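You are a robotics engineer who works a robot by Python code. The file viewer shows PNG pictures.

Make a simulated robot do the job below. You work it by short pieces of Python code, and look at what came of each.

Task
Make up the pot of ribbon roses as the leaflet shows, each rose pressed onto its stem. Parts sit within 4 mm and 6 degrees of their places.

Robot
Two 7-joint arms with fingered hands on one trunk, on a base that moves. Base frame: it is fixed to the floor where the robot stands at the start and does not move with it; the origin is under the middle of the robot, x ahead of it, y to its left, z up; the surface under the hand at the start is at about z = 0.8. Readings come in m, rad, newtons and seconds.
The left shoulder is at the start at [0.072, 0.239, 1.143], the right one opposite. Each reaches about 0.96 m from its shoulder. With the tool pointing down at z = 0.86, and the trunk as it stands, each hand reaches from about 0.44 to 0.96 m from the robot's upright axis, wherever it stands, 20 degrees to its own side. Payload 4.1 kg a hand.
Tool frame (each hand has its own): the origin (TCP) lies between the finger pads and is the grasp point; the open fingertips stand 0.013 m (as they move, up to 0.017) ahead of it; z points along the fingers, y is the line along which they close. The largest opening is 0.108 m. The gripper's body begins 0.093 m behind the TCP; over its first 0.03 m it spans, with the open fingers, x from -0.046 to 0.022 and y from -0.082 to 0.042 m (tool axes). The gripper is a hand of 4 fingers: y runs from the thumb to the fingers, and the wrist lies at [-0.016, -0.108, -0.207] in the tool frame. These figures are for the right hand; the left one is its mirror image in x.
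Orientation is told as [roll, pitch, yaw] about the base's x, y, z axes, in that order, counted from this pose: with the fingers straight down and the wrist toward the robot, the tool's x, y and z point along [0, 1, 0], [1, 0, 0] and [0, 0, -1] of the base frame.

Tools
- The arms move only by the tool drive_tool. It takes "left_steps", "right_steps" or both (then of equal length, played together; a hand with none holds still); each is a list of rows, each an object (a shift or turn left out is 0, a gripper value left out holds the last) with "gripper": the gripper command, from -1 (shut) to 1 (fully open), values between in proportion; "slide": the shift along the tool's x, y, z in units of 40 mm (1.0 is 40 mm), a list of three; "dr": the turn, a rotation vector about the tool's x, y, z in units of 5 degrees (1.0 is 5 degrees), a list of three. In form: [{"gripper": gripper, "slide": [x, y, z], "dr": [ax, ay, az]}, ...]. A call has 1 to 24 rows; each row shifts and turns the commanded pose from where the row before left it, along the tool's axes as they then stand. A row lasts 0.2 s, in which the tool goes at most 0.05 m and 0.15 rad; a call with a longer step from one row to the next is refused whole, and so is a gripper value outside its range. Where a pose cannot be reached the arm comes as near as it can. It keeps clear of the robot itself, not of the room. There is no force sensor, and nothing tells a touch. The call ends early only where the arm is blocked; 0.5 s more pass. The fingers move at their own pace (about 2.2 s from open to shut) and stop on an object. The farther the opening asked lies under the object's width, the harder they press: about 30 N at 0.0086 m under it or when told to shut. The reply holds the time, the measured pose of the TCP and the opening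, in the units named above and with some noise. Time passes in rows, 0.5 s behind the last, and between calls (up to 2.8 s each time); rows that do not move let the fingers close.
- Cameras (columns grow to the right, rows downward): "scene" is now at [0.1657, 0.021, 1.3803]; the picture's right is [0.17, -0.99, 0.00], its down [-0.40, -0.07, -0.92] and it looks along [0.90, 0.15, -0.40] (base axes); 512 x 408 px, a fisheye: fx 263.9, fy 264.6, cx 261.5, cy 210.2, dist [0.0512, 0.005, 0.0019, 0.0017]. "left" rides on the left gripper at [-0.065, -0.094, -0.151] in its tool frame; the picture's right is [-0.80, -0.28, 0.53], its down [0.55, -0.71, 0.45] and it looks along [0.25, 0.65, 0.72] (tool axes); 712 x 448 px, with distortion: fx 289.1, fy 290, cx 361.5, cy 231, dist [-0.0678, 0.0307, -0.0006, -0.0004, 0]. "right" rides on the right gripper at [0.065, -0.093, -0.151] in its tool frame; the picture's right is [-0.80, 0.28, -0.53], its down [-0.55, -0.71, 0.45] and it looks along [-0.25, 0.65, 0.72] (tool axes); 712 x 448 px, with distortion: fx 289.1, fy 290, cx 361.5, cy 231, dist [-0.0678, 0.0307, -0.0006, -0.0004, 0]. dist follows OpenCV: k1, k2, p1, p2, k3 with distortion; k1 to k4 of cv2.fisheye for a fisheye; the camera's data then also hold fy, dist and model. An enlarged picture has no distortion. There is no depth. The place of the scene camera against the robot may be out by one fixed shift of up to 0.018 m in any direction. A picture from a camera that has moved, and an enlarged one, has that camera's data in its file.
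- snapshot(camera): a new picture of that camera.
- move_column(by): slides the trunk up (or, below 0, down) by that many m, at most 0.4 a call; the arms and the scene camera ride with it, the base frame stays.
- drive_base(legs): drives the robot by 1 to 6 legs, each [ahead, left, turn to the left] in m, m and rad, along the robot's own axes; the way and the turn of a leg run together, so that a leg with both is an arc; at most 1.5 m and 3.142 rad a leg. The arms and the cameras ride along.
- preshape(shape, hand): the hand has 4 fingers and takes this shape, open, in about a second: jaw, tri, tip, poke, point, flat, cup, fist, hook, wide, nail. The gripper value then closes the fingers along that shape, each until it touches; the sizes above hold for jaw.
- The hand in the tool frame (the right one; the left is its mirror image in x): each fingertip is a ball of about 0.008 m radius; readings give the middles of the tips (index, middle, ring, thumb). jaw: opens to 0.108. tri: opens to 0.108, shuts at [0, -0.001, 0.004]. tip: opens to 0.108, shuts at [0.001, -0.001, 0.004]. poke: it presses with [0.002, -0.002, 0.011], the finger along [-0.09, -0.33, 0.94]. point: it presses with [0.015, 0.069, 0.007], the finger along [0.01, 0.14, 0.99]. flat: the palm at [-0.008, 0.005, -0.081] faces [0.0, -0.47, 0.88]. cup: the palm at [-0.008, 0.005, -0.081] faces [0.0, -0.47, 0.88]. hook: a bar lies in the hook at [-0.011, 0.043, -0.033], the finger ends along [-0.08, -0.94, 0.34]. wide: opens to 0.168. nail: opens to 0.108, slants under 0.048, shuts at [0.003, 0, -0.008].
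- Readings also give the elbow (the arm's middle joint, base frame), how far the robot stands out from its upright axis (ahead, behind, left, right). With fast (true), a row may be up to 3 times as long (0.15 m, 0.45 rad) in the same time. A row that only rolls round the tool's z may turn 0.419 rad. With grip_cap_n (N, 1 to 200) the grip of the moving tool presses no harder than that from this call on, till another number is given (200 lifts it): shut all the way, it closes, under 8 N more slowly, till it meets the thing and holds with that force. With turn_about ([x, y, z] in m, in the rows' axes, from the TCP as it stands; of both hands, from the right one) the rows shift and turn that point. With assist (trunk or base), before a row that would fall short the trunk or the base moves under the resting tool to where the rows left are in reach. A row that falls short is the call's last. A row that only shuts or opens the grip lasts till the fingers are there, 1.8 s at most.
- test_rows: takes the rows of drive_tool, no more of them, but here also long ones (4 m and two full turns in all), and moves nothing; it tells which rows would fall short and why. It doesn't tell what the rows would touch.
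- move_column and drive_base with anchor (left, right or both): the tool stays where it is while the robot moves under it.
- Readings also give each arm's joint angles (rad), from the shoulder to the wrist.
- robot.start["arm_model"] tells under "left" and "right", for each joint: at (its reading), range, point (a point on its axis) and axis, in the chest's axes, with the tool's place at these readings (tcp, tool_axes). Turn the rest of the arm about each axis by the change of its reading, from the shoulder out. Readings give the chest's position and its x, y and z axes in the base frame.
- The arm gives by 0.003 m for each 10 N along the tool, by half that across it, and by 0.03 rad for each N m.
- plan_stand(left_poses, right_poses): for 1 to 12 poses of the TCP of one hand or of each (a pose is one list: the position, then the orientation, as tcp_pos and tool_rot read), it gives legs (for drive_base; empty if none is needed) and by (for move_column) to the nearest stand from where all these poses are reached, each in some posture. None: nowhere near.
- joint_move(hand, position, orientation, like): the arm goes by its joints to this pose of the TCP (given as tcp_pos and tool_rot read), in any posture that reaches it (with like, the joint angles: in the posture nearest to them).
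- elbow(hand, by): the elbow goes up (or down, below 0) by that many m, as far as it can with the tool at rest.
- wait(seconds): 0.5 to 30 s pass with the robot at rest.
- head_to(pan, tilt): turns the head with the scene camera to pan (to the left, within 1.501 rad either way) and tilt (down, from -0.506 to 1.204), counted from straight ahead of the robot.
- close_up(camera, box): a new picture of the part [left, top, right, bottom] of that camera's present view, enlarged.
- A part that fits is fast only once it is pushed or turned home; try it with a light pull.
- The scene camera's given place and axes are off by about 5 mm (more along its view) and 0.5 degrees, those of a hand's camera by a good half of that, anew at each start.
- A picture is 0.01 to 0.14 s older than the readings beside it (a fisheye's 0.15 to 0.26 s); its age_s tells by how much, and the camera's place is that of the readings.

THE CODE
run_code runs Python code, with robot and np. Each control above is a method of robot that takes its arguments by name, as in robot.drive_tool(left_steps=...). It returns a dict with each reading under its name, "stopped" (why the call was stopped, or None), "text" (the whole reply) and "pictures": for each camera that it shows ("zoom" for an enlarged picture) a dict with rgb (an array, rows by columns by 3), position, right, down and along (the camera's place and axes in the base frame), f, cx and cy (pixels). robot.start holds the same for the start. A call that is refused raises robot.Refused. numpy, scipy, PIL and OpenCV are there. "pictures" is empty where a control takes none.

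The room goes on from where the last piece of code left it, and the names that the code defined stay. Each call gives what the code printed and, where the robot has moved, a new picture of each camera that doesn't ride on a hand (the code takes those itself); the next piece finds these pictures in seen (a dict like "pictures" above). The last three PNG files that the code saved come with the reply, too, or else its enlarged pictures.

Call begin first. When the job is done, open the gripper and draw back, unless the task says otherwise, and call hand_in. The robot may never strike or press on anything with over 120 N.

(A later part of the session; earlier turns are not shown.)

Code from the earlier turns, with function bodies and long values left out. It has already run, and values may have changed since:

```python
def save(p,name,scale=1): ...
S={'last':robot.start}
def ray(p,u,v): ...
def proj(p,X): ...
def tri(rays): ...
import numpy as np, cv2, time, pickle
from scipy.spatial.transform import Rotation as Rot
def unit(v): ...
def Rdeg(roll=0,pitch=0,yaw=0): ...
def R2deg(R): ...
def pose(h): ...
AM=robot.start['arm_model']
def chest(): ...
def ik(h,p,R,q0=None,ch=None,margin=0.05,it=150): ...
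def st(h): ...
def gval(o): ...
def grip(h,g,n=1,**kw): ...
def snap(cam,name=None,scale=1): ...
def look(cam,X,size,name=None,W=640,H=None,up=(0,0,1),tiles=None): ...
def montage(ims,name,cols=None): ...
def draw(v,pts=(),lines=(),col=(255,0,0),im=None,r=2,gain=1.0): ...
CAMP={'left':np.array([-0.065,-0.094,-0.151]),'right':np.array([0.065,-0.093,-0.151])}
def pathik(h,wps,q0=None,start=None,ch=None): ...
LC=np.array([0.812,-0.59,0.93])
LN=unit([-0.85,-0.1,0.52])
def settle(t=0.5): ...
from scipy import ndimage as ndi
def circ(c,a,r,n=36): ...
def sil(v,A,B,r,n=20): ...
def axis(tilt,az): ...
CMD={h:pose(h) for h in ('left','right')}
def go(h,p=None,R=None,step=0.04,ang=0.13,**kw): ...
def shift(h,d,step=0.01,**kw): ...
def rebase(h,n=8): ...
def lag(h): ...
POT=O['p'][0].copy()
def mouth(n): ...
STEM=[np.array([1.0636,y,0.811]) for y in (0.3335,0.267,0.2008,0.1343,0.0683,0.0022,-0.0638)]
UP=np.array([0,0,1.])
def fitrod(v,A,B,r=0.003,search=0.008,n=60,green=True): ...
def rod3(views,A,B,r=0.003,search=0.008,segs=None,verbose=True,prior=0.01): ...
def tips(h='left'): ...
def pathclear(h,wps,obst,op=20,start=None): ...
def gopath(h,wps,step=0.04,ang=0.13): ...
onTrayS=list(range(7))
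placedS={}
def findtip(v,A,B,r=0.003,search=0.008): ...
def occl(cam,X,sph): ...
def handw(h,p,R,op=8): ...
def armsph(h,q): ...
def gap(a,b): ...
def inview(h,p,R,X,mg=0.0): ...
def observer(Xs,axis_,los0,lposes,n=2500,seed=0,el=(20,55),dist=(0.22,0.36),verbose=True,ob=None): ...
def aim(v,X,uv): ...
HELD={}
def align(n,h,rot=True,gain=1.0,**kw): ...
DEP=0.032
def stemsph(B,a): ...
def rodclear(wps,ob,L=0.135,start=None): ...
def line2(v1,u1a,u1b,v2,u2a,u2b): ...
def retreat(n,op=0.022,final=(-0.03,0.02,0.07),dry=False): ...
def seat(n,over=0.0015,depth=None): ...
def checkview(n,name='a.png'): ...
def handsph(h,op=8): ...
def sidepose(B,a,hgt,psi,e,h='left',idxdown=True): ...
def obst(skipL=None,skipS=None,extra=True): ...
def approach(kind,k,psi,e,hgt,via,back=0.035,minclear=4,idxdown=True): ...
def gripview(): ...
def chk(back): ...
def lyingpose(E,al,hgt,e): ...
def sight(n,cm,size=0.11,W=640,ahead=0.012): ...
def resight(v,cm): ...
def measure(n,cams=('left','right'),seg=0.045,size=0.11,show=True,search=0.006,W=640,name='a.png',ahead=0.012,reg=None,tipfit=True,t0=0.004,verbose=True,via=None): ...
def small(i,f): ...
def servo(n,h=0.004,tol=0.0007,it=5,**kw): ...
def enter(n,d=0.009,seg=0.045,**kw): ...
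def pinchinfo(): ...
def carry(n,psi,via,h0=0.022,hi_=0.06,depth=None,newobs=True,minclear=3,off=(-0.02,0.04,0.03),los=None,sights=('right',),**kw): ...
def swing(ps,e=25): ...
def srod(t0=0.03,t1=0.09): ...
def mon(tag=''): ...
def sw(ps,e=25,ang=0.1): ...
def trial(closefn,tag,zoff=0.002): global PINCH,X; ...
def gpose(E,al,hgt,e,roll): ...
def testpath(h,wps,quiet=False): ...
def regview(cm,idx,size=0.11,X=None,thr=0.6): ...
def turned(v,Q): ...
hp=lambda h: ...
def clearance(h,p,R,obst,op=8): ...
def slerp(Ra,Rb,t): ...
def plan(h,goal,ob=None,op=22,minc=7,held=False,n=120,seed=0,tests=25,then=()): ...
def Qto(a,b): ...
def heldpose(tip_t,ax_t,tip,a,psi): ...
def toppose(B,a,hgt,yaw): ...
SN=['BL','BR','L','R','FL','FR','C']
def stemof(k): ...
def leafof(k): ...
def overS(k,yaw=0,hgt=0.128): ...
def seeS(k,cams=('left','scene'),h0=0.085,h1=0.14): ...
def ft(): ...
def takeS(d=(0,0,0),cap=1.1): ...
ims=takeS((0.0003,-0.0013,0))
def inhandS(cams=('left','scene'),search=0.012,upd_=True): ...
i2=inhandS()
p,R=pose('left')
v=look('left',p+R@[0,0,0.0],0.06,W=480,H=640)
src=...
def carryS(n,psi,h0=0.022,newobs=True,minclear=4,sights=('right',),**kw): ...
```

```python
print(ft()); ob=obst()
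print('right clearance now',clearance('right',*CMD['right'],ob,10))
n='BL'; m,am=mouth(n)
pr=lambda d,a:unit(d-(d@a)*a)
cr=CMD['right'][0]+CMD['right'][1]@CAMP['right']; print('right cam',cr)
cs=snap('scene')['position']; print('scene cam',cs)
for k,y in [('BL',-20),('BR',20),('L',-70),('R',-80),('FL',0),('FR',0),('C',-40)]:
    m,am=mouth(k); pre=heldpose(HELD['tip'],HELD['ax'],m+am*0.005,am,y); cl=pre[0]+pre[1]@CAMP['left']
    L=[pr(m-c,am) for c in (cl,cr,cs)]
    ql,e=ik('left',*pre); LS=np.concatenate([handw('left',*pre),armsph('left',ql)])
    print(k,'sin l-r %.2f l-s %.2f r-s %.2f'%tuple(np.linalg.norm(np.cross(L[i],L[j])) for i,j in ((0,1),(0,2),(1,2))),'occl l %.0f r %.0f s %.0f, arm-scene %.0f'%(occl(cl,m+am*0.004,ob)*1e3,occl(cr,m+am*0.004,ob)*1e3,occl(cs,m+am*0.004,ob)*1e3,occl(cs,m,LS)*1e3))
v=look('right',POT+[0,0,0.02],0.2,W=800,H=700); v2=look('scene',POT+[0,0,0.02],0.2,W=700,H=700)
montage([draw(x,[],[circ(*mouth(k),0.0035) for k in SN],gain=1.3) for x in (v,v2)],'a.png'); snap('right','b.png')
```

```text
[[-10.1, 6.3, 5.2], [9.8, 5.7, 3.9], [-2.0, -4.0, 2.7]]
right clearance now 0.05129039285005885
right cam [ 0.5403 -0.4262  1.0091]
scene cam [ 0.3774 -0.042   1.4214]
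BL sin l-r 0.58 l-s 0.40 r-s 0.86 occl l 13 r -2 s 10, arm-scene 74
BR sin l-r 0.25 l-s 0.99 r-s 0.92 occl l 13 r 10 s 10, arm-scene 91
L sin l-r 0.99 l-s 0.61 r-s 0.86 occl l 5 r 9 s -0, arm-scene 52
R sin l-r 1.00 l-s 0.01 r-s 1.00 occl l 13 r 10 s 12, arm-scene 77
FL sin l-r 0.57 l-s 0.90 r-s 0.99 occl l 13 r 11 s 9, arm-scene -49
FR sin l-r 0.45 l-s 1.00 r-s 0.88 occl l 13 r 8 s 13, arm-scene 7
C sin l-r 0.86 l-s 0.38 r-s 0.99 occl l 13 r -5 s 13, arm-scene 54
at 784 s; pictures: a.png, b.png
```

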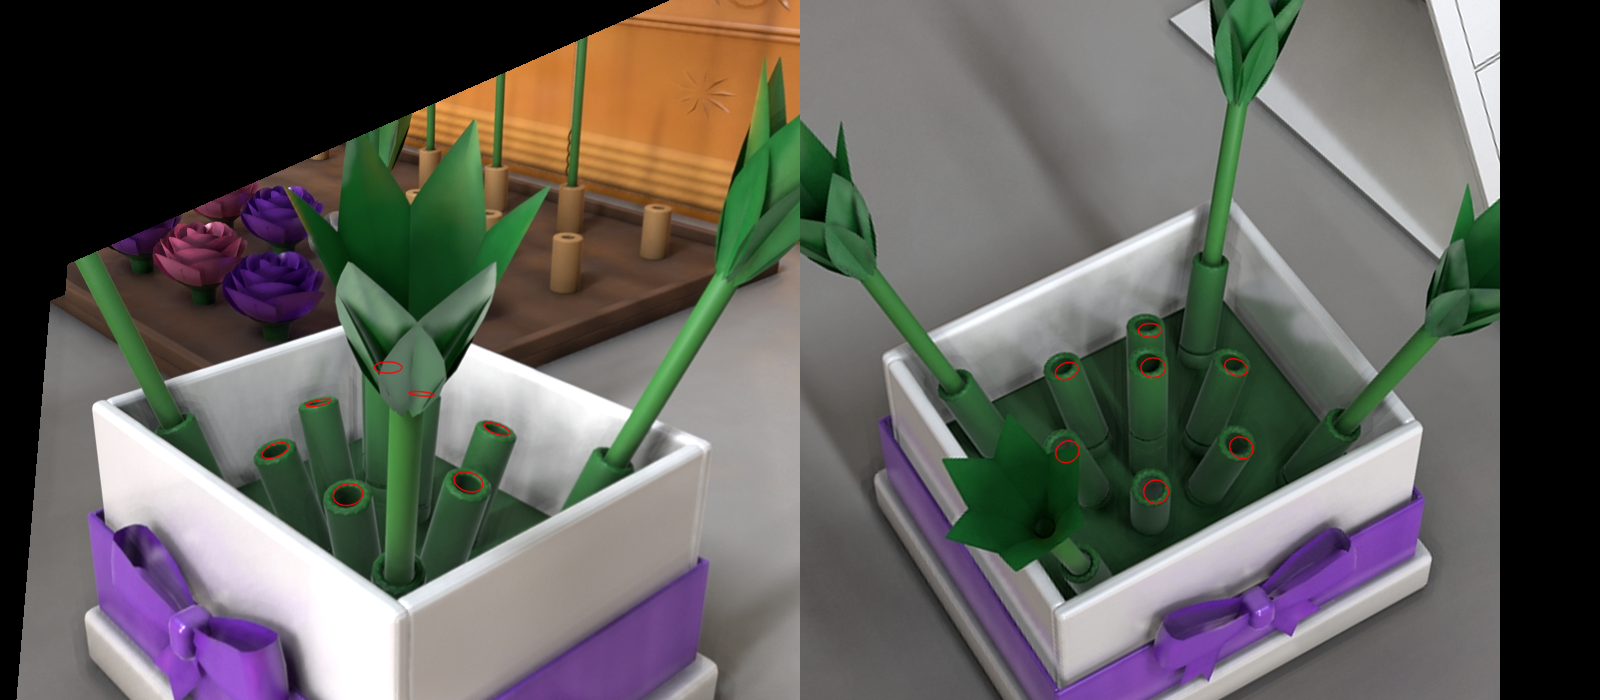

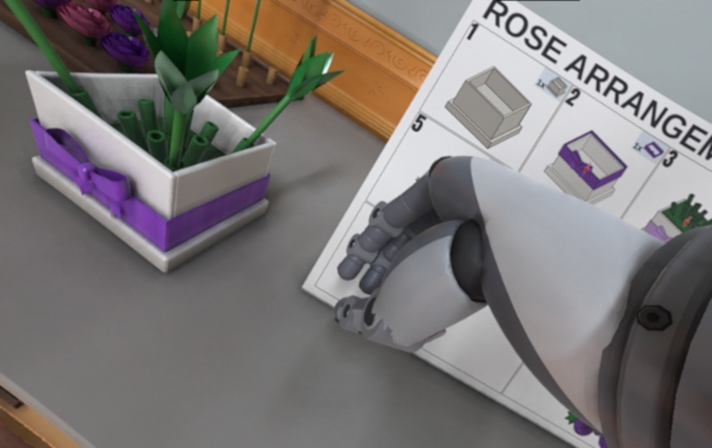

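```python
src='''
def observer2(Xs,azr,elr,dist,lposes,n=6000,seed=0,ob=None,top=6,minocc=0.003,rot=((-70,70),(-80,30),(-60,100)),q0=None,maxtry=150,minc=0.03,mg=0.15,usepath=True):
    rg=np.random.default_rng(seed); X=np.array(Xs[0]); ob=obst() if ob is None else ob; C=[]; why={}
    LA=[handw('left',p,R,16) for p,R in lposes]
    for p,R in lposes: ql,e=ik('left',p,R); LA.append(armsph('left',ql))
    LA=np.concatenate(LA)
    for i in range(n):
        az=rg.uniform(*azr); e=rg.uniform(*elr); D=rg.uniform(*dist); los=axis(90+e,az); cam=X-los*D
        R=Rdeg(*[rg.uniform(*r) for r in rot]); p=cam-R@CAMP['right']
        if not all(inview('right',p,R,x,mg) for x in Xs): continue
        Hs=handw('right',p,R)
        if min(occl(cam,x,Hs[Hs[:,3]<0.0265]) for x in Xs)<0.015: continue
        oc=min(occl(cam,x,ob) for x in Xs)
        if oc<minocc: continue
        C.append((-1.5*D+min(oc,0.008)*30-0.15*np.linalg.norm(p-CMD['right'][0])-0.08*Rot.from_matrix(R.T@CMD['right'][1]).magnitude(),p,R,az,e,D,oc))
    C.sort(key=lambda c:-c[0]); out=[]
    def no(k): why[k]=why.get(k,0)+1
    for sc,p,R,az,e,D,oc in C[:maxtry]:
        cl=clearance('right',p,R,ob)
        if cl<minc: no('clear'); continue
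        if usepath: w,q,tr=pathik('right',[(p,R)],start=CMD['right'])
        else: q,w=ik('right',p,R,q0)
        if w>1e-3 or abs(q[6])>2.85: no('ik'); continue
        g=gap(np.concatenate([handw('right',p,R),armsph('right',q)]),LA)
        if g<0.03: no('left'); continue
        if usepath and min(pathclear('right',[(p,R)],ob,8))<22: no('path'); continue
        if usepath and not testpath('right',[(p,R)],quiet=True): no('test'); continue
        print(len(out),p,R2deg(R).round(),'az %.0f el %.0f D %.2f occl %.0f clear %.0f left %.0f'%(az,e,D,oc*1e3,cl*1e3,g*1e3),q.round(2)); out.append((p,R,q))
        if len(out)>=top: break
    print(len(C),why); return out
'''
open('lib15.py','a').write(src); exec(src)
n='BL'; m,am=mouth(n); hp=lambda h:heldpose(HELD['tip'],HELD['ax'],m+am*h,am,-20)
print(AM['right']['range'])
O=observer2([m+am*0.003,m+am*0.04],(65,110),(20,50),(0.2,0.34),[hp(0.022),hp(-DEP),hp(0.13)])
```

```text
[[-1.15192, 2.96706], [-0.40143, 2.56563], [-2.56563, 2.56563], [0.03491, 2.51327], [-2.86234, 2.86234], [-2.00713, 2.00713], [-3.00197, 3.00197]]
431 {'clear': 149, 'left': 1}
at 784 s; pictures: none, as the robot has not moved
```

```python
O=observer2([m+am*0.003,m+am*0.04],(60,110),(20,55),(0.2,0.36),[hp(0.022),hp(-DEP),hp(0.13)],n=25000,maxtry=1500,rot=((-70,70),(-60,60),(-60,100)))
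print(LC,LN)
```

```text
0 [ 0.6938 -0.4157  0.9042] [19. 10. -9.] az 61 el 46 D 0.28 occl 10 clear 38 left 139 [ 0.54  1.69 -0.96  2.02 -1.8   0.56 -2.2 ]
1 [ 0.6551 -0.3639  0.8774] [ 25.  50. -19.] az 87 el 46 D 0.24 occl 11 clear 31 left 148 [ 0.74  1.5  -1.23  1.77 -1.22  0.96 -2.27]
2 [ 0.6883 -0.3899  0.9175] [ 20.  16. -13.] az 62 el 53 D 0.28 occl 11 clear 45 left 110 [ 0.57  1.66 -0.92  2.04 -1.75  0.72 -2.11]
3 [ 0.7027 -0.3694  0.9211] [ 29.  12. -12.] az 61 el 52 D 0.28 occl 11 clear 35 left 116 [ 0.55  1.66 -0.96  2.04 -1.74  0.5  -2.07]
4 [ 0.704  -0.3886  0.92  ] [ 29.  12. -34.] az 62 el 53 D 0.27 occl 11 clear 44 left 109 [ 0.15  1.54 -0.39  2.17 -2.15  0.87 -1.48]
5 [ 0.6841 -0.359   0.8913] [ 17.  41. -52.] az 88 el 52 D 0.25 occl 11 clear 35 left 134 [ 0.46  1.45 -0.72  1.96 -1.7   1.12 -1.46]
2310 {'clear': 799, 'ik': 5, 'left': 7}
[ 0.812 -0.59   0.93 ] [-0.8488 -0.0999  0.5192]
at 784 s; pictures: scene
```

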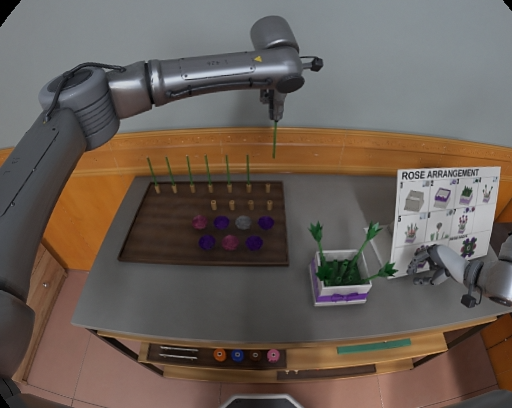

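```python
p,R,q=O[1]; print(pathclear('right',[(p,R)],obst(),10))
gopath('right',[(p,R)],step=0.02,ang=0.1); rebase('right',1); st('right')
v=look('right',POT+[0,0,0.01],0.16,W=800,H=700); save({'rgb':draw(v,[],[circ(*mouth(k),0.0035) for k in SN],gain=1.3)},'a.png'); snap('right','b.png'); print(ft())
```

```text
[31]
right p [ 0.6531 -0.362   0.8763] rpy [ 25.73  50.25 -19.02] open 0.0101 q [0.689, 1.503, -1.176, 1.789, -1.232, 0.96, -2.26] t 787.4
[[-10.1, 6.3, 5.2], [9.8, 5.7, 3.9], [-2.0, -4.0, 2.7]]
at 787 s; pictures: scene, a.png, b.png
```

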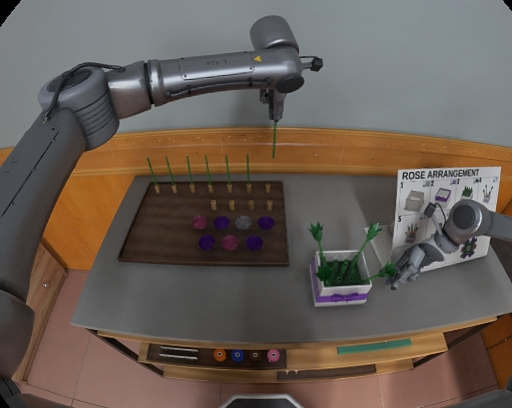

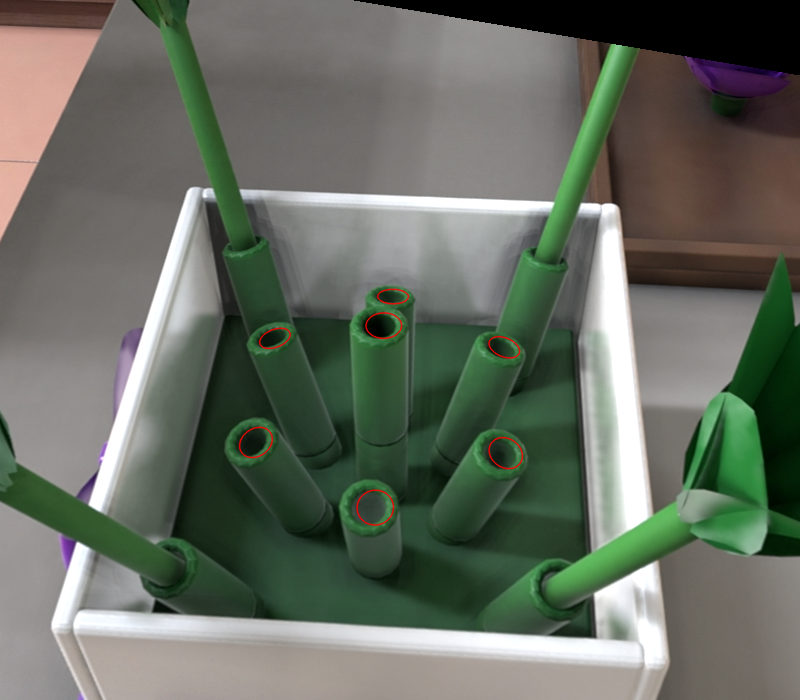

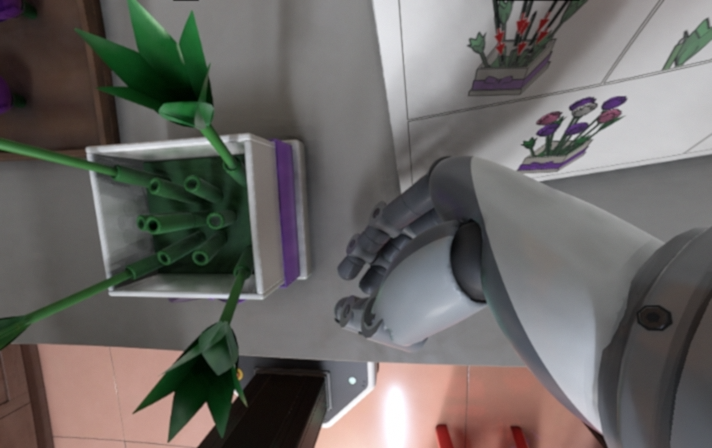

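```python
carryS('BL',-20,newobs=False,sights=('right','scene'))
V=measure('BL',cams=('left','right','scene'),search=0.009,seg=0.04)
```

```text
clear hand [72, 36, 7] part [19, 16]
  sight right 1.35 [-1.   0.5]
  sight scene 1.35 [-1.  -1.3]
plan 1 [107]
[[-10.1, 6.3, 5.2], [9.8, 5.7, 3.9], [-2.0, -4.0, 2.7]]
[[-10.1, 6.3, 5.2], [9.8, 5.7, 3.9], [-2.0, -4.0, 2.7]]
   ['left 1.18 [-1.9 -0.4]', 'right 0.48 [-0.9 -0.7]', 'scene 0.31 [-0.9 -1.6]']
   left score 0.97 off 1.3 0.6
   right score 0.69 off -4.1 -2.4
   scene score 1.33 off 2.0 0.8
   tip [(-2.2, 0.97), (-3.9, 0.6), (-4.0, 0.6)]
tip above mouth 19.2 mm, sideways [ 4.8  2.5 -1.6] |5.66| tilt 3.5
at 792 s; pictures: scene, b.png, a.png
```

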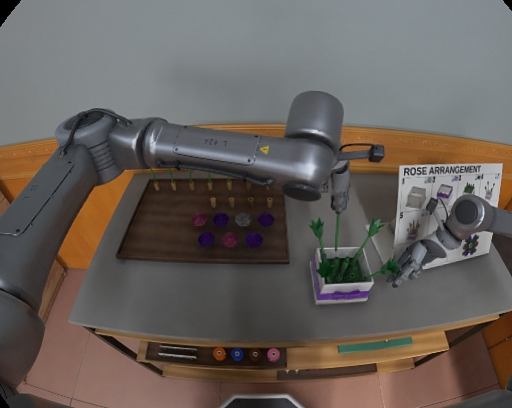

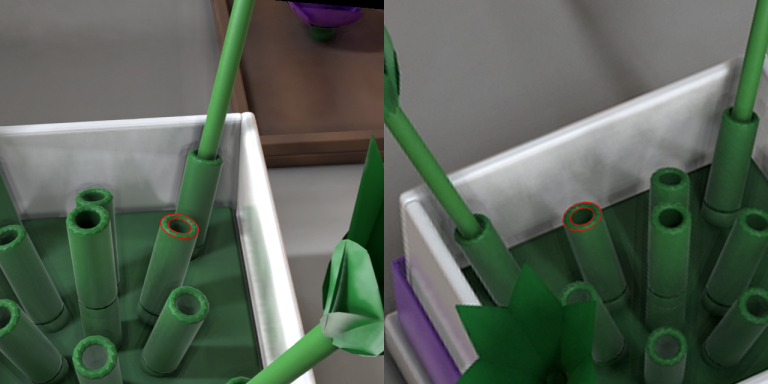

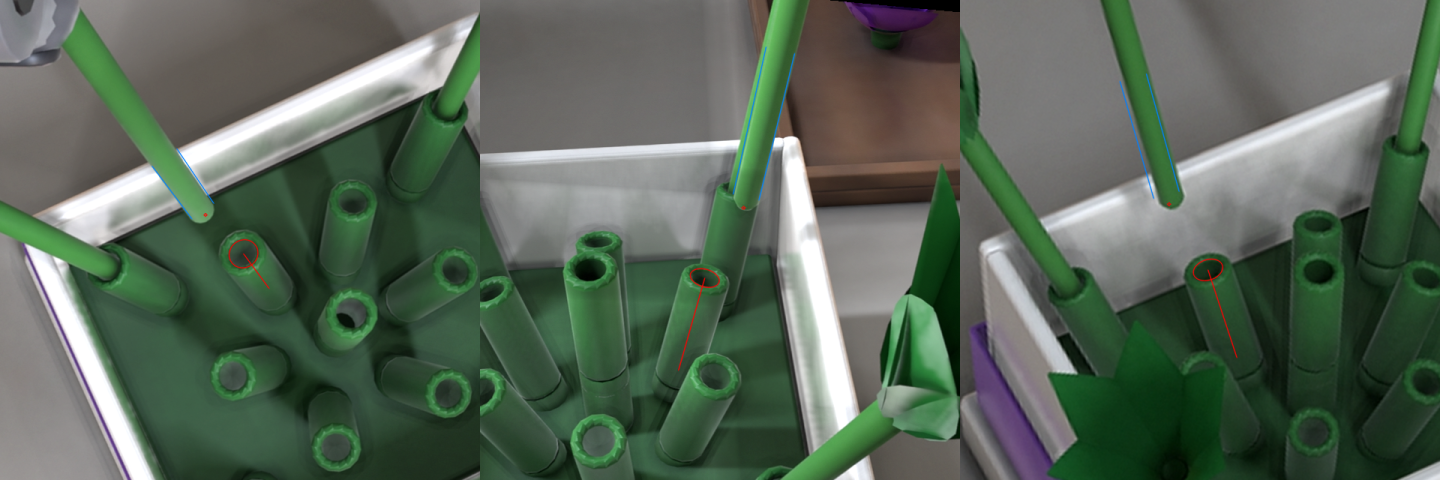

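```python
align('BL',0.011); V=measure('BL',cams=('left','right','scene'),search=0.006,seg=0.035,size=0.08); print(ft())
```

```text
['left 1.17 [-1.3 -0.7]', 'right 0.03 [-1.4 -3.5]', 'scene 0.02 [-1.  -0.9]']
   left score 0.95 off 1.1 1.1
   right score 0.93 off -1.8 -1.6
   scene score 1.29 off 1.6 1.4
   tip [(-2.1, 0.87), (-2.1, 0.57), (3.7, 0.94)]
tip above mouth 12.1 mm, sideways [ 1.7  1.8 -0.7] |2.55| tilt 0.4 
[[-10.1, 6.3, 5.2], [9.8, 5.7, 3.9], [-2.0, -4.0, 2.7]]
at 793 s; pictures: scene, a.png
```

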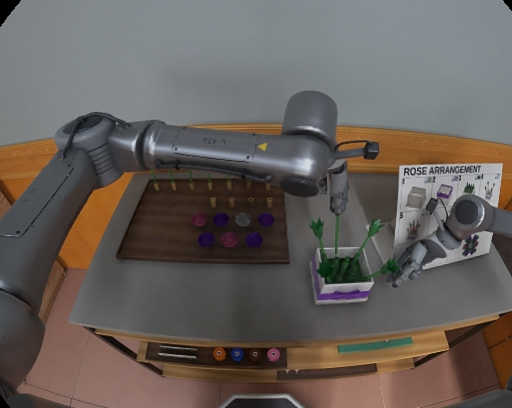

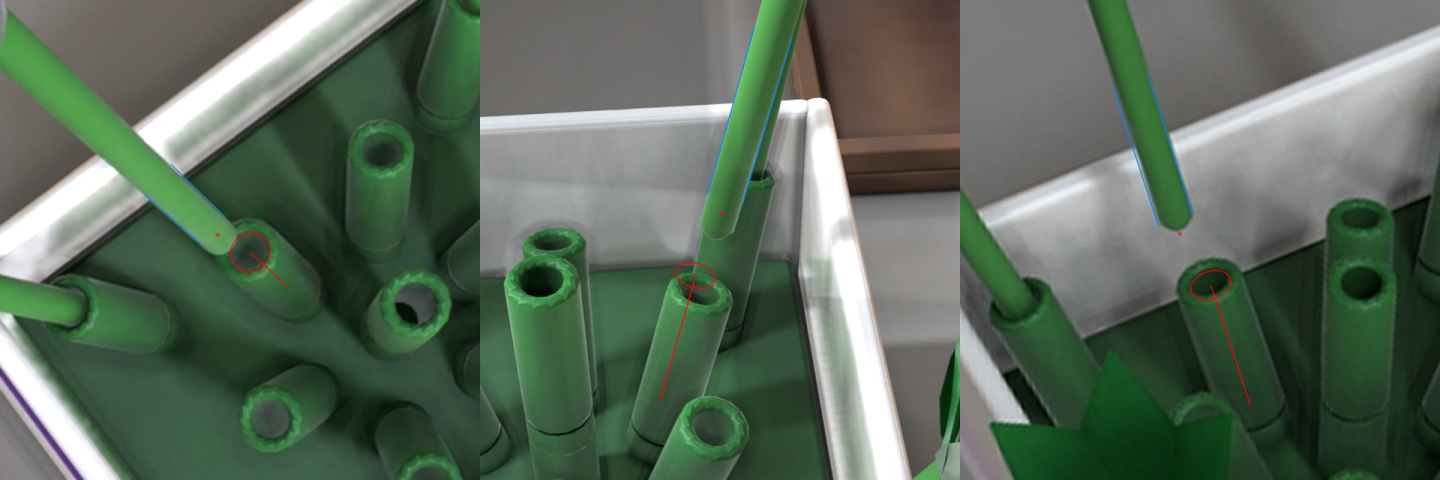

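```python
src='''
def mouthsc(v,L,m,am,filled=False):
    g=L[...,1]; ci=proj(v,circ(m,am,0.0028,24)[:-1]); co=proj(v,circ(m,am,0.0042,24)[:-1]); A,B=m-am*0.001,m-am*0.012
    si=np.concatenate([proj(v,x) for x in sil(v,A,B,0.0053,6)]); so=np.concatenate([proj(v,x) for x in sil(v,A,B,0.0062,6)])
    r1=proj(v,circ(m,am,0.0052,24)[:-1]); r2=proj(v,circ(m,am,0.0063,24)[:-1])
    I=lambda g,P,D: ndi.map_coordinates(g,[(P[None,:,1]+D[:,1:2]),(P[None,:,0]+D[:,0:1])],order=1,mode='nearest')
    def sc(D):
        h=0 if filled else np.tanh((I(g,co,D)-I(g,ci,D))*3).mean(1)
        e=np.tanh(2*np.sqrt(sum((I(L[...,k],so,D)-I(L[...,k],si,D))**2 for k in range(3)))).mean(1)
        e2=np.tanh(2*np.abs(I(g,r1,D)-I(g,r2,D))).mean(1)
        return h+0.5*e+0.4*e2
    return sc
def regm(v,n,search=0.004,wt=2.0):
    """pixel of mouth n, from all mouths together (the target weighs more)"""
    L=np.log(cv2.GaussianBlur(v['rgb'].astype(np.float32),(0,0),0.7)+8); m,am=mouth(n); c=proj(v,m)[0]; sc_=v['f']/np.linalg.norm(m-v['position']); H,W=L.shape[:2]; F=[]
    for k in SN:
        u=proj(v,mouth(k)[0])[0]
        if 30<u[0]<W-30 and 30<u[1]<H-30: F.append((k,mouthsc(v,L,*mouth(k),filled=k in placedS),wt if k==n else 1.0/(1+np.linalg.norm(mouth(k)[0]-m)/0.04)))
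    tot=lambda D:sum(w*f(D) for k,f,w in F)/sum(w for k,f,w in F)
    s=search*sc_; t=np.arange(-s,s+1,1.0); D=np.array(np.meshgrid(t,t)).reshape(2,-1).T; b=D[tot(D).argmax()]
    t=np.arange(-1.5,1.6,0.15); D=b+np.array(np.meshgrid(t,t)).reshape(2,-1).T; q=tot(D); j=q.argmax()
    return c+D[j],float(q[j]),D[j]/sc_*1000
def measure(n,cams=('left','right','scene'),seg=0.04,size=0.11,show=True,search=0.006,W=640,name='a.png',ahead=0.008,tipfit=True,t0=0.004,verbose=True,wt=2.0):
    m,am=mouth(n); p,R=pose('left'); A=p+R@HELD['tip']; ax=R@HELD['ax']; V=[]; info=[]
    for cm in cams:
        v=look(cm,m+am*ahead,size,W=W,H=W); uv,q,d=regm(v,n,wt=wt); v=aim(v,m,uv); info.append('%s %.2f %s'%(cm,q,d.round(1))); V.append(v)
    if verbose: print('  ',info)
    A1,B1=rod3(V,A+ax*t0,A+ax*seg,search=search,verbose=verbose,prior=0.003); ax=unit(B1-A1); tp=A1-ax*t0
    if tipfit:
        T=[findtip(v,tp,B1,search=0.005) for v in V]; w=np.array([q**3*np.linalg.norm(np.cross(ax,v['along']))**2+1e-6 for (t,q),v in zip(T,V)])
        if verbose: print('   tip',[(round(float((t-tp)@ax*1000),1),round(q,2)) for t,q in T])
        if max(q for t,q in T)>0.5: tp=(np.array([t for t,q in T])*w[:,None]).sum(0)/w.sum()
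    h=(tp-m)@am; lat=(tp-m)-h*am; ang=np.degrees(np.cross(am,ax))
    print('tip above mouth %.1f mm, sideways'%(h*1000),(lat*1000).round(1),'|%.2f|'%(np.linalg.norm(lat)*1000),'tilt %.1f'%np.linalg.norm(ang),'' if verbose else info)
    HELD.update(tip=R.T@(tp-p),ax=R.T@ax,w=(tp,ax),h=h,lat=lat,ang=np.linalg.norm(ang))
    HELD['ims']=[draw(v,[tp],[circ(m,am,0.0035),[m,m-am*0.03]],im=draw(v,[],list(sil(v,tp+ax*0.003,tp+ax*seg,0.003,2)),col=(0,128,255),gain=1.25))[60:580,100:540] for v in V]
    if show: montage(HELD['ims'],name)
    return V
'''
open('lib15.py','a').write(src); exec(src)
V=measure('BL')
```

```text
['left 1.35 [-1.4 -0.7]', 'right 1.45 [-0.8 -0.5]', 'scene 1.42 [-1.1 -1.3]']
   left score 1.04 off 0.1 0.2
   right score 0.84 off 1.3 1.2
   scene score 1.36 off -0.3 -0.4
   tip [(-0.7, 0.89), (-0.6, 0.54), (2.3, 0.95)]
tip above mouth 13.6 mm, sideways [ 0.3  1.7 -0.3] |1.79| tilt 0.3
at 793 s; pictures: a.png
```

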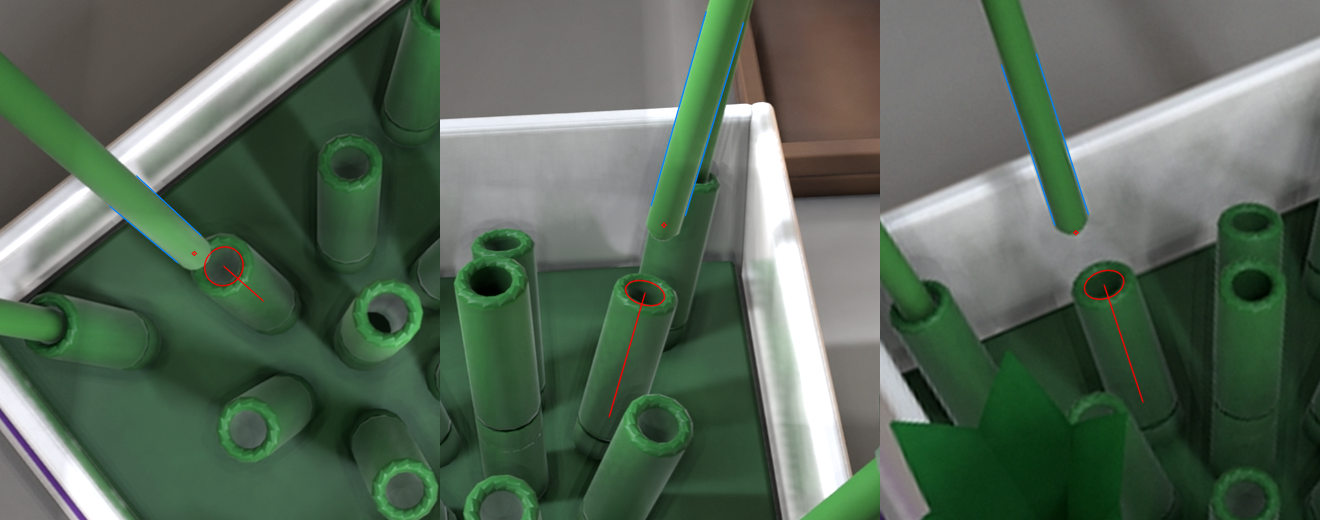

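```python
print(servo('BL',h=0.006,tol=0.0006)); print(ft())
```

```text
tip above mouth 6.2 mm, sideways [ 0.3 -0.1 -0.1] |0.27| tilt 0.7 ['left 1.12 [-1.1 -1. ]', 'right 1.38 [-0.7 -0.6]', 'scene 1.40 [-1.  -1.3]']
True
[[-10.1, 6.3, 5.2], [9.8, 5.7, 3.9], [-2.0, -4.0, 2.7]]
at 794 s; pictures: scene, a.png
```

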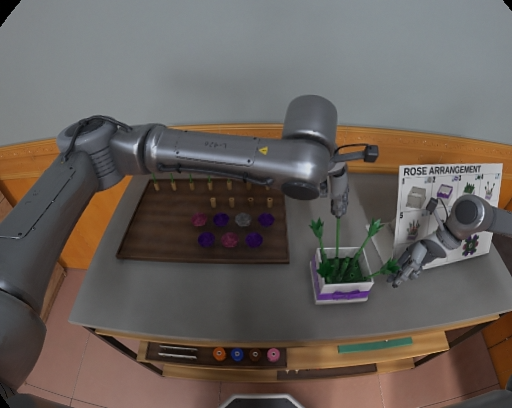

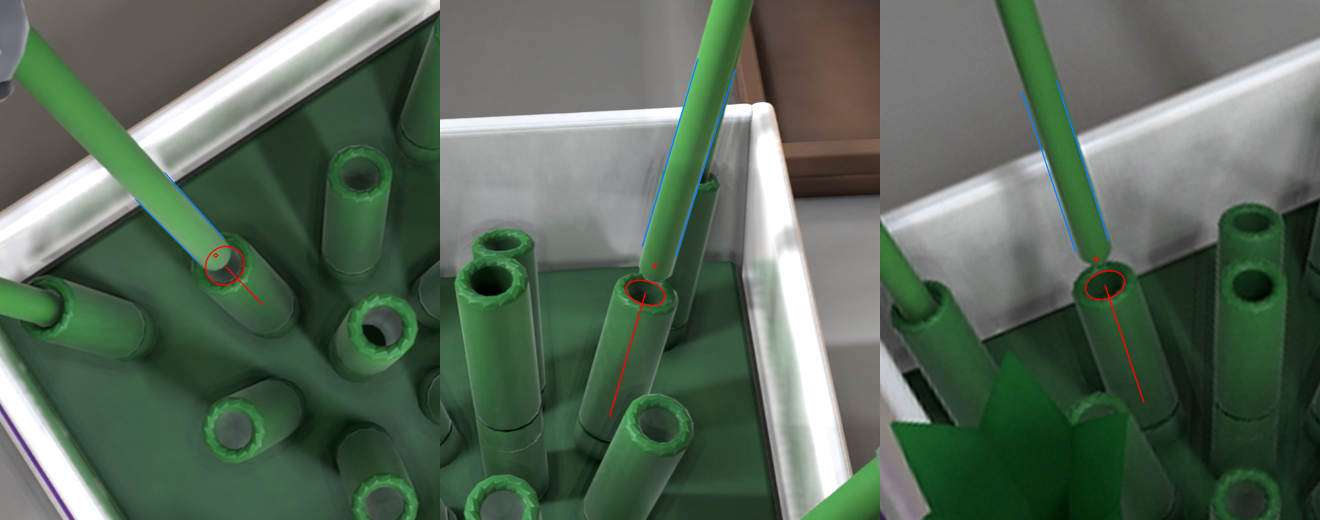

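```python
enter('BL'); print(ft())
p,R=pose('left'); v=look('left',p,0.06,W=440,H=520); montage(HELD['ims']+[draw(v,tips(),gain=1.4)],'a.png')
```

```text
lag [0.2 1.4 0.3]
tip above mouth -8.5 mm, sideways [ 0.3 -0.2 -0. ] |0.38| tilt 0.4 ['left 1.00 [-1.8 -1. ]', 'right 1.12 [-0.9 -0.5]', 'scene 1.10 [-1.  -1.2]']
[[-10.1, 6.3, 5.2], [9.8, 5.7, 3.9], [-2.0, -4.0, 2.7]]
at 796 s; pictures: scene, a.png
```

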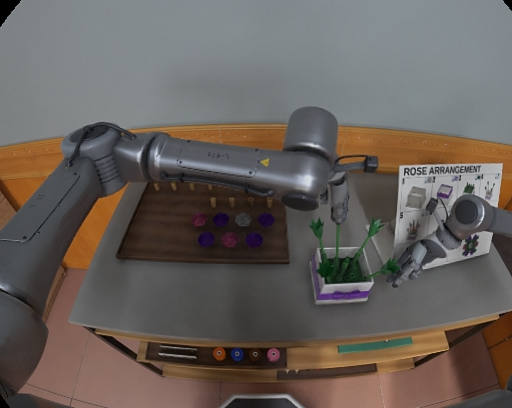

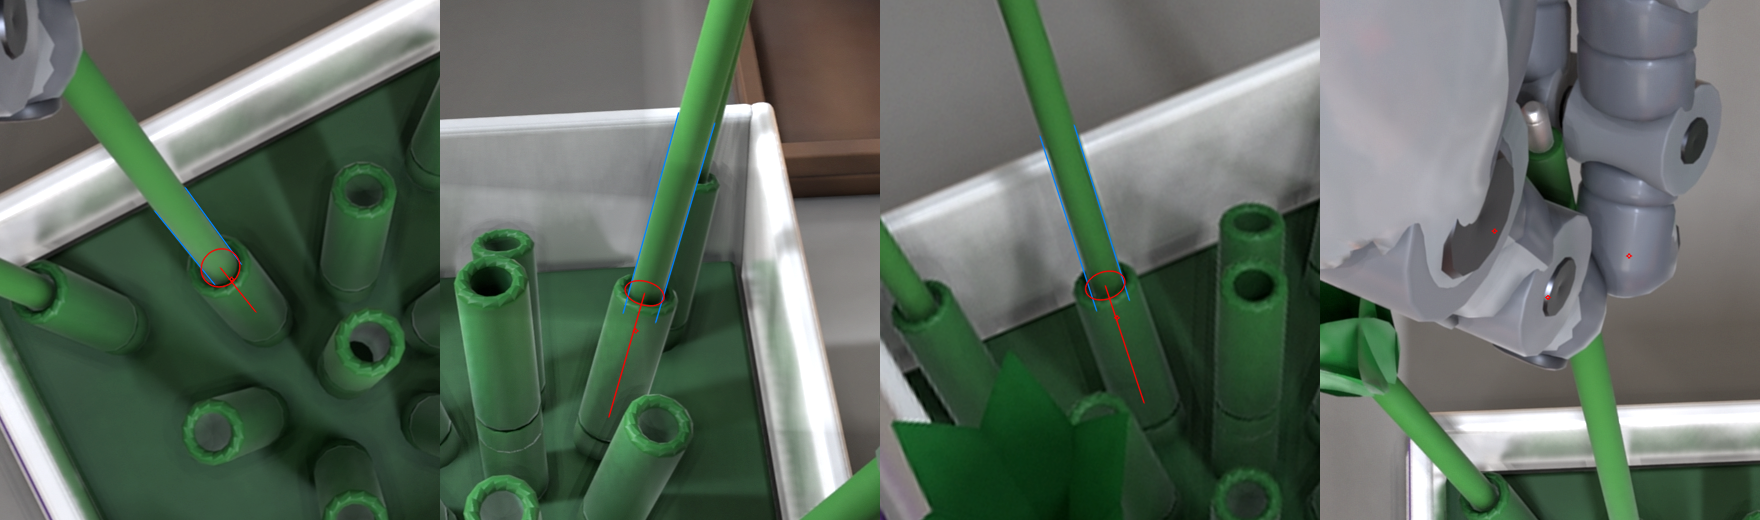

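```python
seat('BL',over=0.001)
p,R=pose('left'); v=look('left',p,0.06,W=440,H=520); m,am=mouth('BL')
v2=look('right',m+am*0.07,0.16,W=440,H=520); v3=look('scene',m+am*0.07,0.16,W=440,H=520)
montage([draw(v,tips(),gain=1.4)]+[draw(x,[m+am*0.1175],gain=1.3) for x in (v2,v3)],'a.png')
```

```text
lag [0.7 1.1 0.1] [[-0.0101, 0.0063, 0.0052], [0.0098, 0.0057, 0.0039], [0.0261, -0.0077, -0.0608], [-0.002, -0.004, 0.0027]]
at 797 s; pictures: scene, a.png
```

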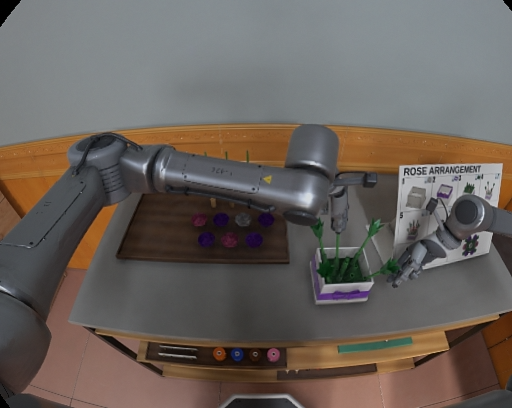

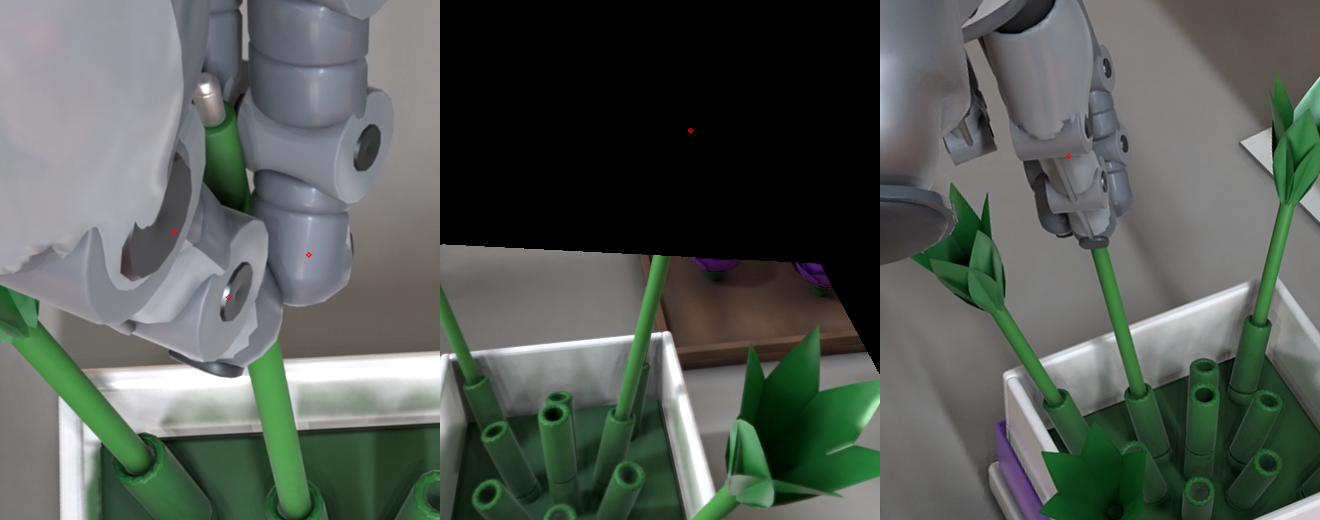

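```python
src='''
def leaveS(n,op=0.022,up=0.055):
    m,am=mouth(n); p,R=CMD['left']; ob=obst()
    print('clear',pathclear('left',[(p+am*0.001,R),(p+am*up,R)],ob,op*1000))
    grip('left',gval(op),n=2); print(ft())
    v=look('left',pose('left')[0],0.07,W=440,H=520); im=draw(v,tips(),gain=1.4)
    gopath('left',[(p+am*up,R)],step=0.008); placedS[n]=1
    return im
def seeP(n,cams=('left','scene'),size=0.16):
    m,am=mouth(n)
    V=[look(cm,m+am*0.065,size,W=480,H=640,up=am) for cm in cams]
    return V,[draw(v,[m+am*0.125],[circ(m,am,0.00575),circ(m+am*0.1175,am,0.003)],gain=1.3) for v in V]
'''
open('lib15.py','a').write(src); exec(src)
im=leaveS('BL'); V,ims=seeP('BL'); montage([im]+ims,'a.png')
```

```text
clear [14, 12]
[[-10.0, 18.9, 4.2], [10.0, 19.4, 4.0], [0.5, -18.8, 3.2]]
at 800 s; pictures: scene, a.png
```

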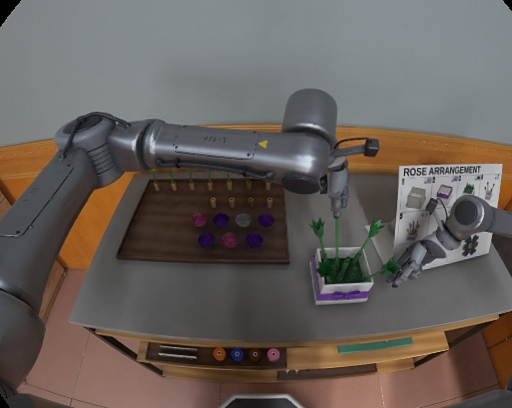

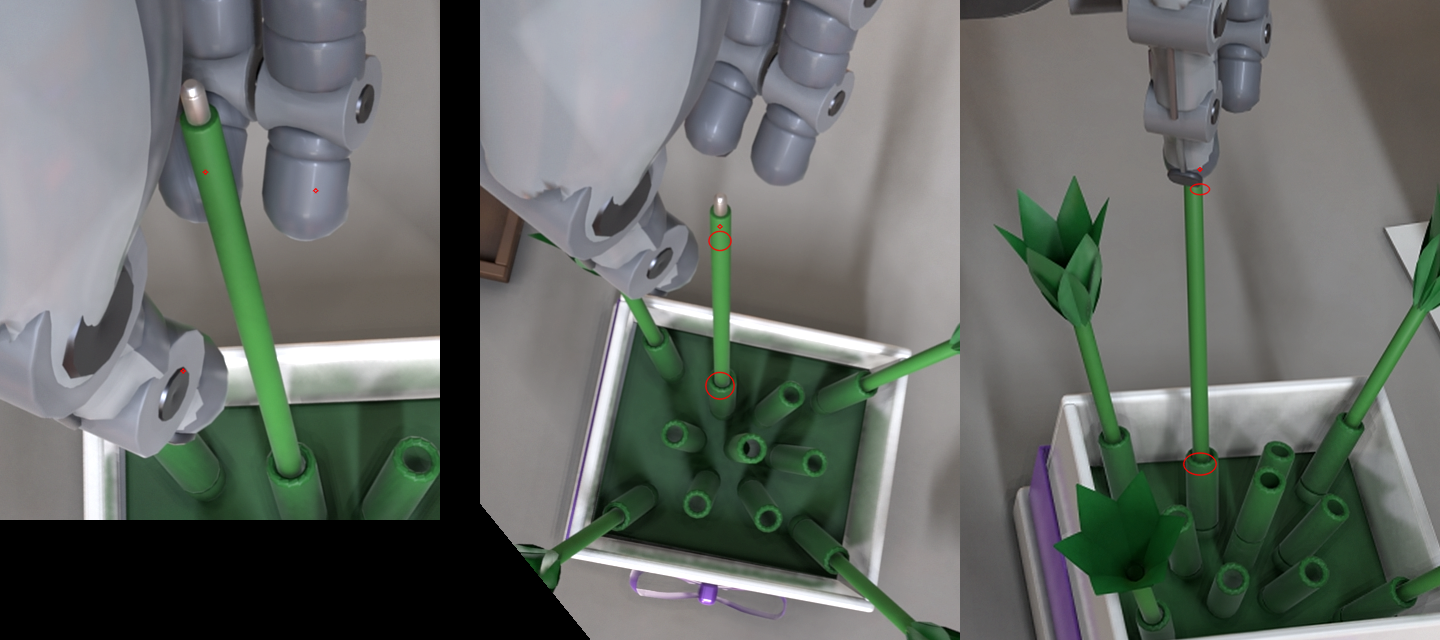

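```python
m,am=mouth('BL'); T0=m+am*0.125
va=look('left',T0,0.05,W=400,H=400)
w=plan('left',([0.80,-0.10,1.07],Rdeg(0,0,-65)),op=22,minc=12); gopath('left',w,step=0.03); rebase('left',1)
vb=look('left',T0,0.05,W=400,H=400); vc=look('scene',T0,0.05,W=400,H=400)
vb2=look('left',m,0.05,W=400,H=400); vc2=look('scene',m,0.05,W=400,H=400)
montage([draw(v,[T0],[circ(m+am*0.1175,am,0.003),circ(m,am,0.00575)],gain=1.3) for v in (va,vb,vc,vb2,vc2)],'a.png',3)
```

```text
plan 1 [22]
at 802 s; pictures: scene, a.png
```

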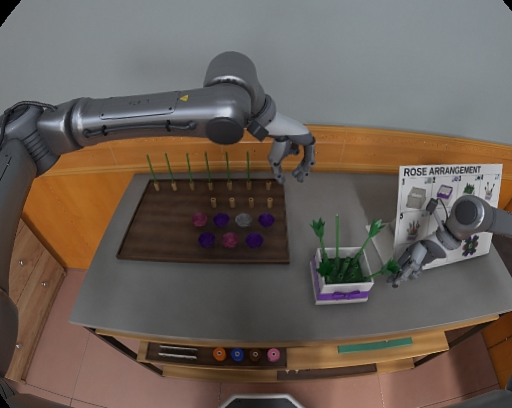

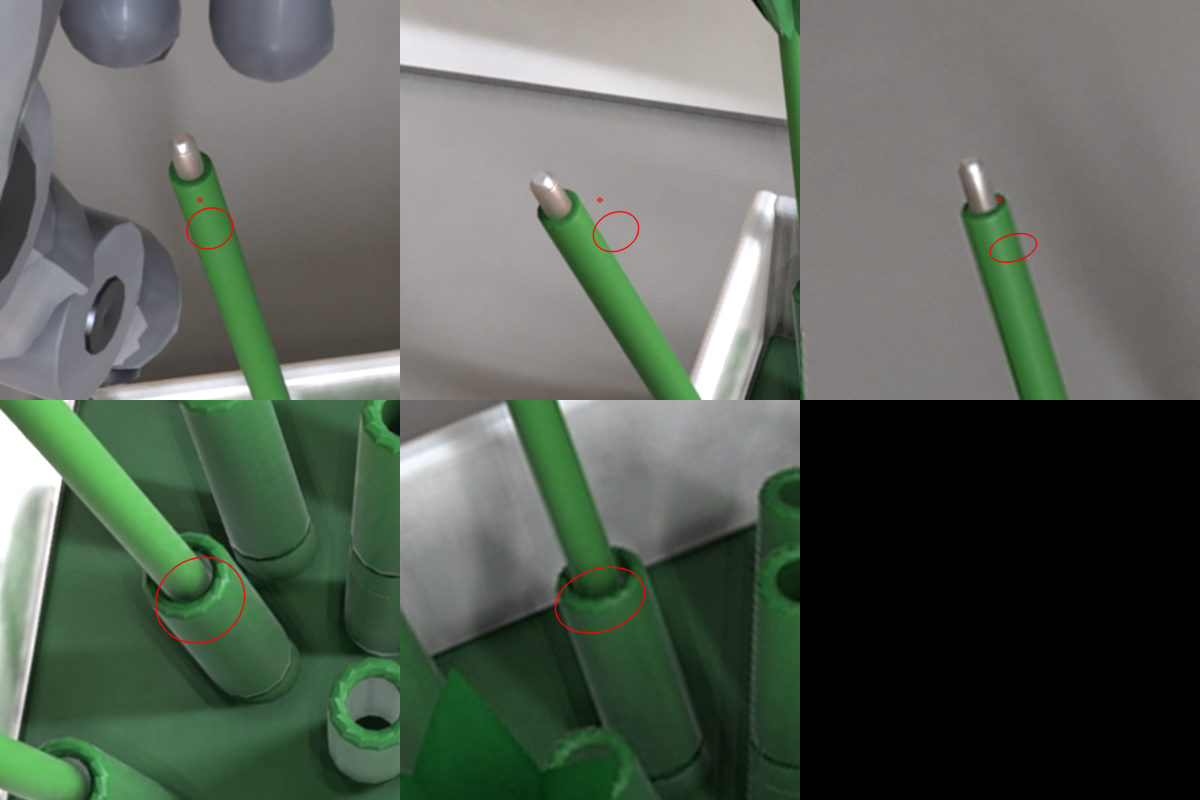

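```python
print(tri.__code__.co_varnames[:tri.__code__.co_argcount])
def tri2(obs):
    A=np.zeros((3,3));b=np.zeros(3);rs=[]
    for v,u,w in obs:
        o,d=ray(v,u,w); M=np.eye(3)-np.outer(d,d); A+=M;b+=M@o; rs.append((o,M))
    X=np.linalg.solve(A,b); return X,[round(float(np.linalg.norm(M@(X-o))*1000),1) for o,M in rs]
# shift each view by the mouth's offset seen in it
sh,e=tri2([(va,190,169),(vb,558-400,205),(vc,985-800,205)]); print('raw',(sh-m)*1000,e,(sh-m)@am*1000)
sh,e=tri2([(va,190+3,169+5),(vb,558-400+14*1.5,205+26*1.5),(vc,985-800+4,205+19)]); d=sh-m; print('reg',d*1000,e,'along',d@am*1000,'lat',(d-(d@am)*am)*1000)
mm,e=tri2([(vb2,186,574-400),(vc2,596-400,581-400)]); print((mm-m)*1000,e); print(chest()[0])
```

```text
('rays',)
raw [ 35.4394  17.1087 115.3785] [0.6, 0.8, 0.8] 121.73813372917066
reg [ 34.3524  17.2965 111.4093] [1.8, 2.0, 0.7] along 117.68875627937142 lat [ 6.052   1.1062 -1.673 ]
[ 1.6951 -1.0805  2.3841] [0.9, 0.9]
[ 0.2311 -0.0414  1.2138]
at 802 s; pictures: none, as the robot has not moved
```

```python
src='''
def fetchS(k,yaw=0):
    overS(k,yaw); B=STEM[k]; M=[np.eye(2)[0]/0.0015,np.eye(2)[1]/0.003]; y=[0,0]; ims=[]
    for cm,sg in (('left',0.0005),('scene',0.0012)):
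        v=look(cm,B+UP*0.1,0.16,W=450,H=540); a_,b_,q,s=fitrod(v,B+UP*0.085,B+UP*0.135,search=0.012); o=(b_-B)@s
        print('  ',cm,'top %.1f (%.2f)'%(o*1000,q)); ims.append(draw(v,[],[circ(B+UP*0.1495,UP,0.005)],gain=1.3))
        if q>0.8: M.append(s[:2]/sg); y.append(o/sg)
    d=np.r_[np.linalg.lstsq(np.array(M),np.array(y),rcond=None)[0],0]; print('offset',(d*1000).round(1))
    if np.linalg.norm(d)>0.0045 or len(y)<3: montage(ims,'a.png'); raise RuntimeError('look first')
    i3=takeS(d); onTrayS.remove(k); i2=inhandS(); montage([i3[0]]+[small(i,540/640) for i in i2],'c.png')
'''
open('lib15.py','a').write(src); exec(src)
fetchS(5)
```

```text
plan 1 [22]
   left top 0.2 (1.18)
   scene top -2.0 (1.43)
offset [-1.1 -0.8  0. ]
lag [ 0.1 -1.4  1.5]
closed 0.0 [[-9.0, -0.9, 2.5], [10.2, 3.6, 4.3], [-1.3, -8.5, 5.1]]
lifted 12 [[-9.0, -0.9, 2.5], [8.0, 3.8, 3.8], [-1.2, -7.1, 3.3]]
lifted 48 [[-8.9, 0.4, 3.6], [8.7, 4.3, 3.4], [-1.2, -7.4, 4.1]]
   left score 0.01 off -12.2 -12.2
   scene score 0.13 off -12.2 -12.2
   tip [(-7.0, 0.0), (-7.0, 0.0)]
in hand tip [  0.6   1.2 140.1] axis [ 0.004  0.002 -1.   ] turned 0.0 [[-8.9, 0.4, 3.6], [8.7, 4.3, 3.4], [-1.2, -7.4, 4.1]]
at 815 s; pictures: scene, c.png
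```

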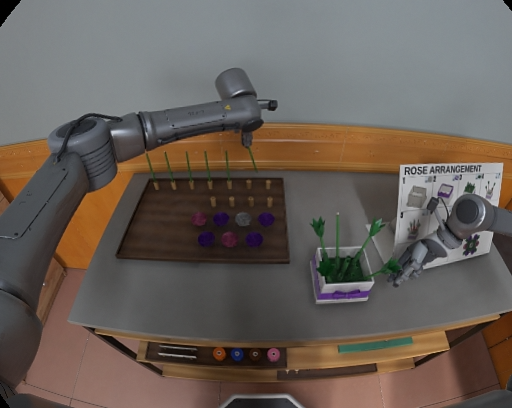

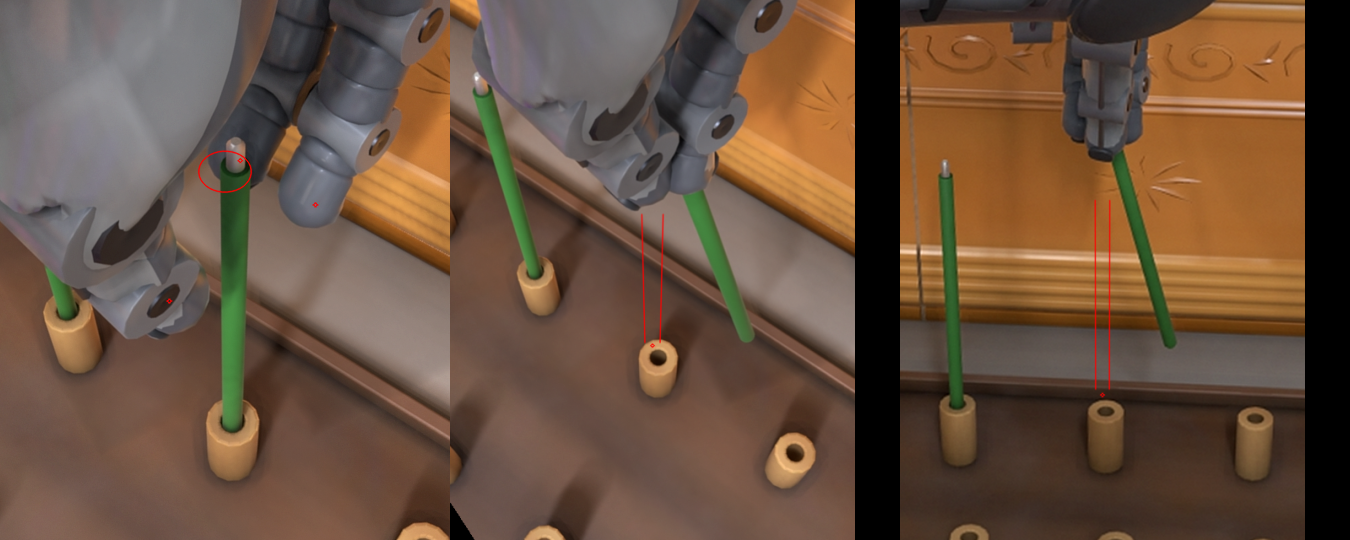

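```python
p,R=pose('left'); A0=p+R@np.array([-0.04,0.0,0.12]); B0=p+R@np.array([-0.008,0,0.02])
def grab():
    p,R=pose('left'); return [look(cm,p+R@[-0.015,0,0.05],0.17,W=500,H=600) for cm in ('left','scene')]
V0=grab(); settle(1.0); V1=grab(); print(ft())
v=look('left',p,0.06,W=500,H=600)
montage([draw(x,[],gain=1.3) for x in V1]+[draw(v,tips(),gain=1.4)],'a.png')
print([np.abs(a['rgb'].astype(float)-b['rgb']).mean() for a,b in zip(V0,V1)])
```

```text
[[-8.9, 0.4, 3.6], [10.4, 3.4, 4.7], [-1.2, -7.4, 4.1]]
[np.float64(5.191205555555555), np.float64(1.0429388888888889)]
at 821 s; pictures: scene, a.png
```

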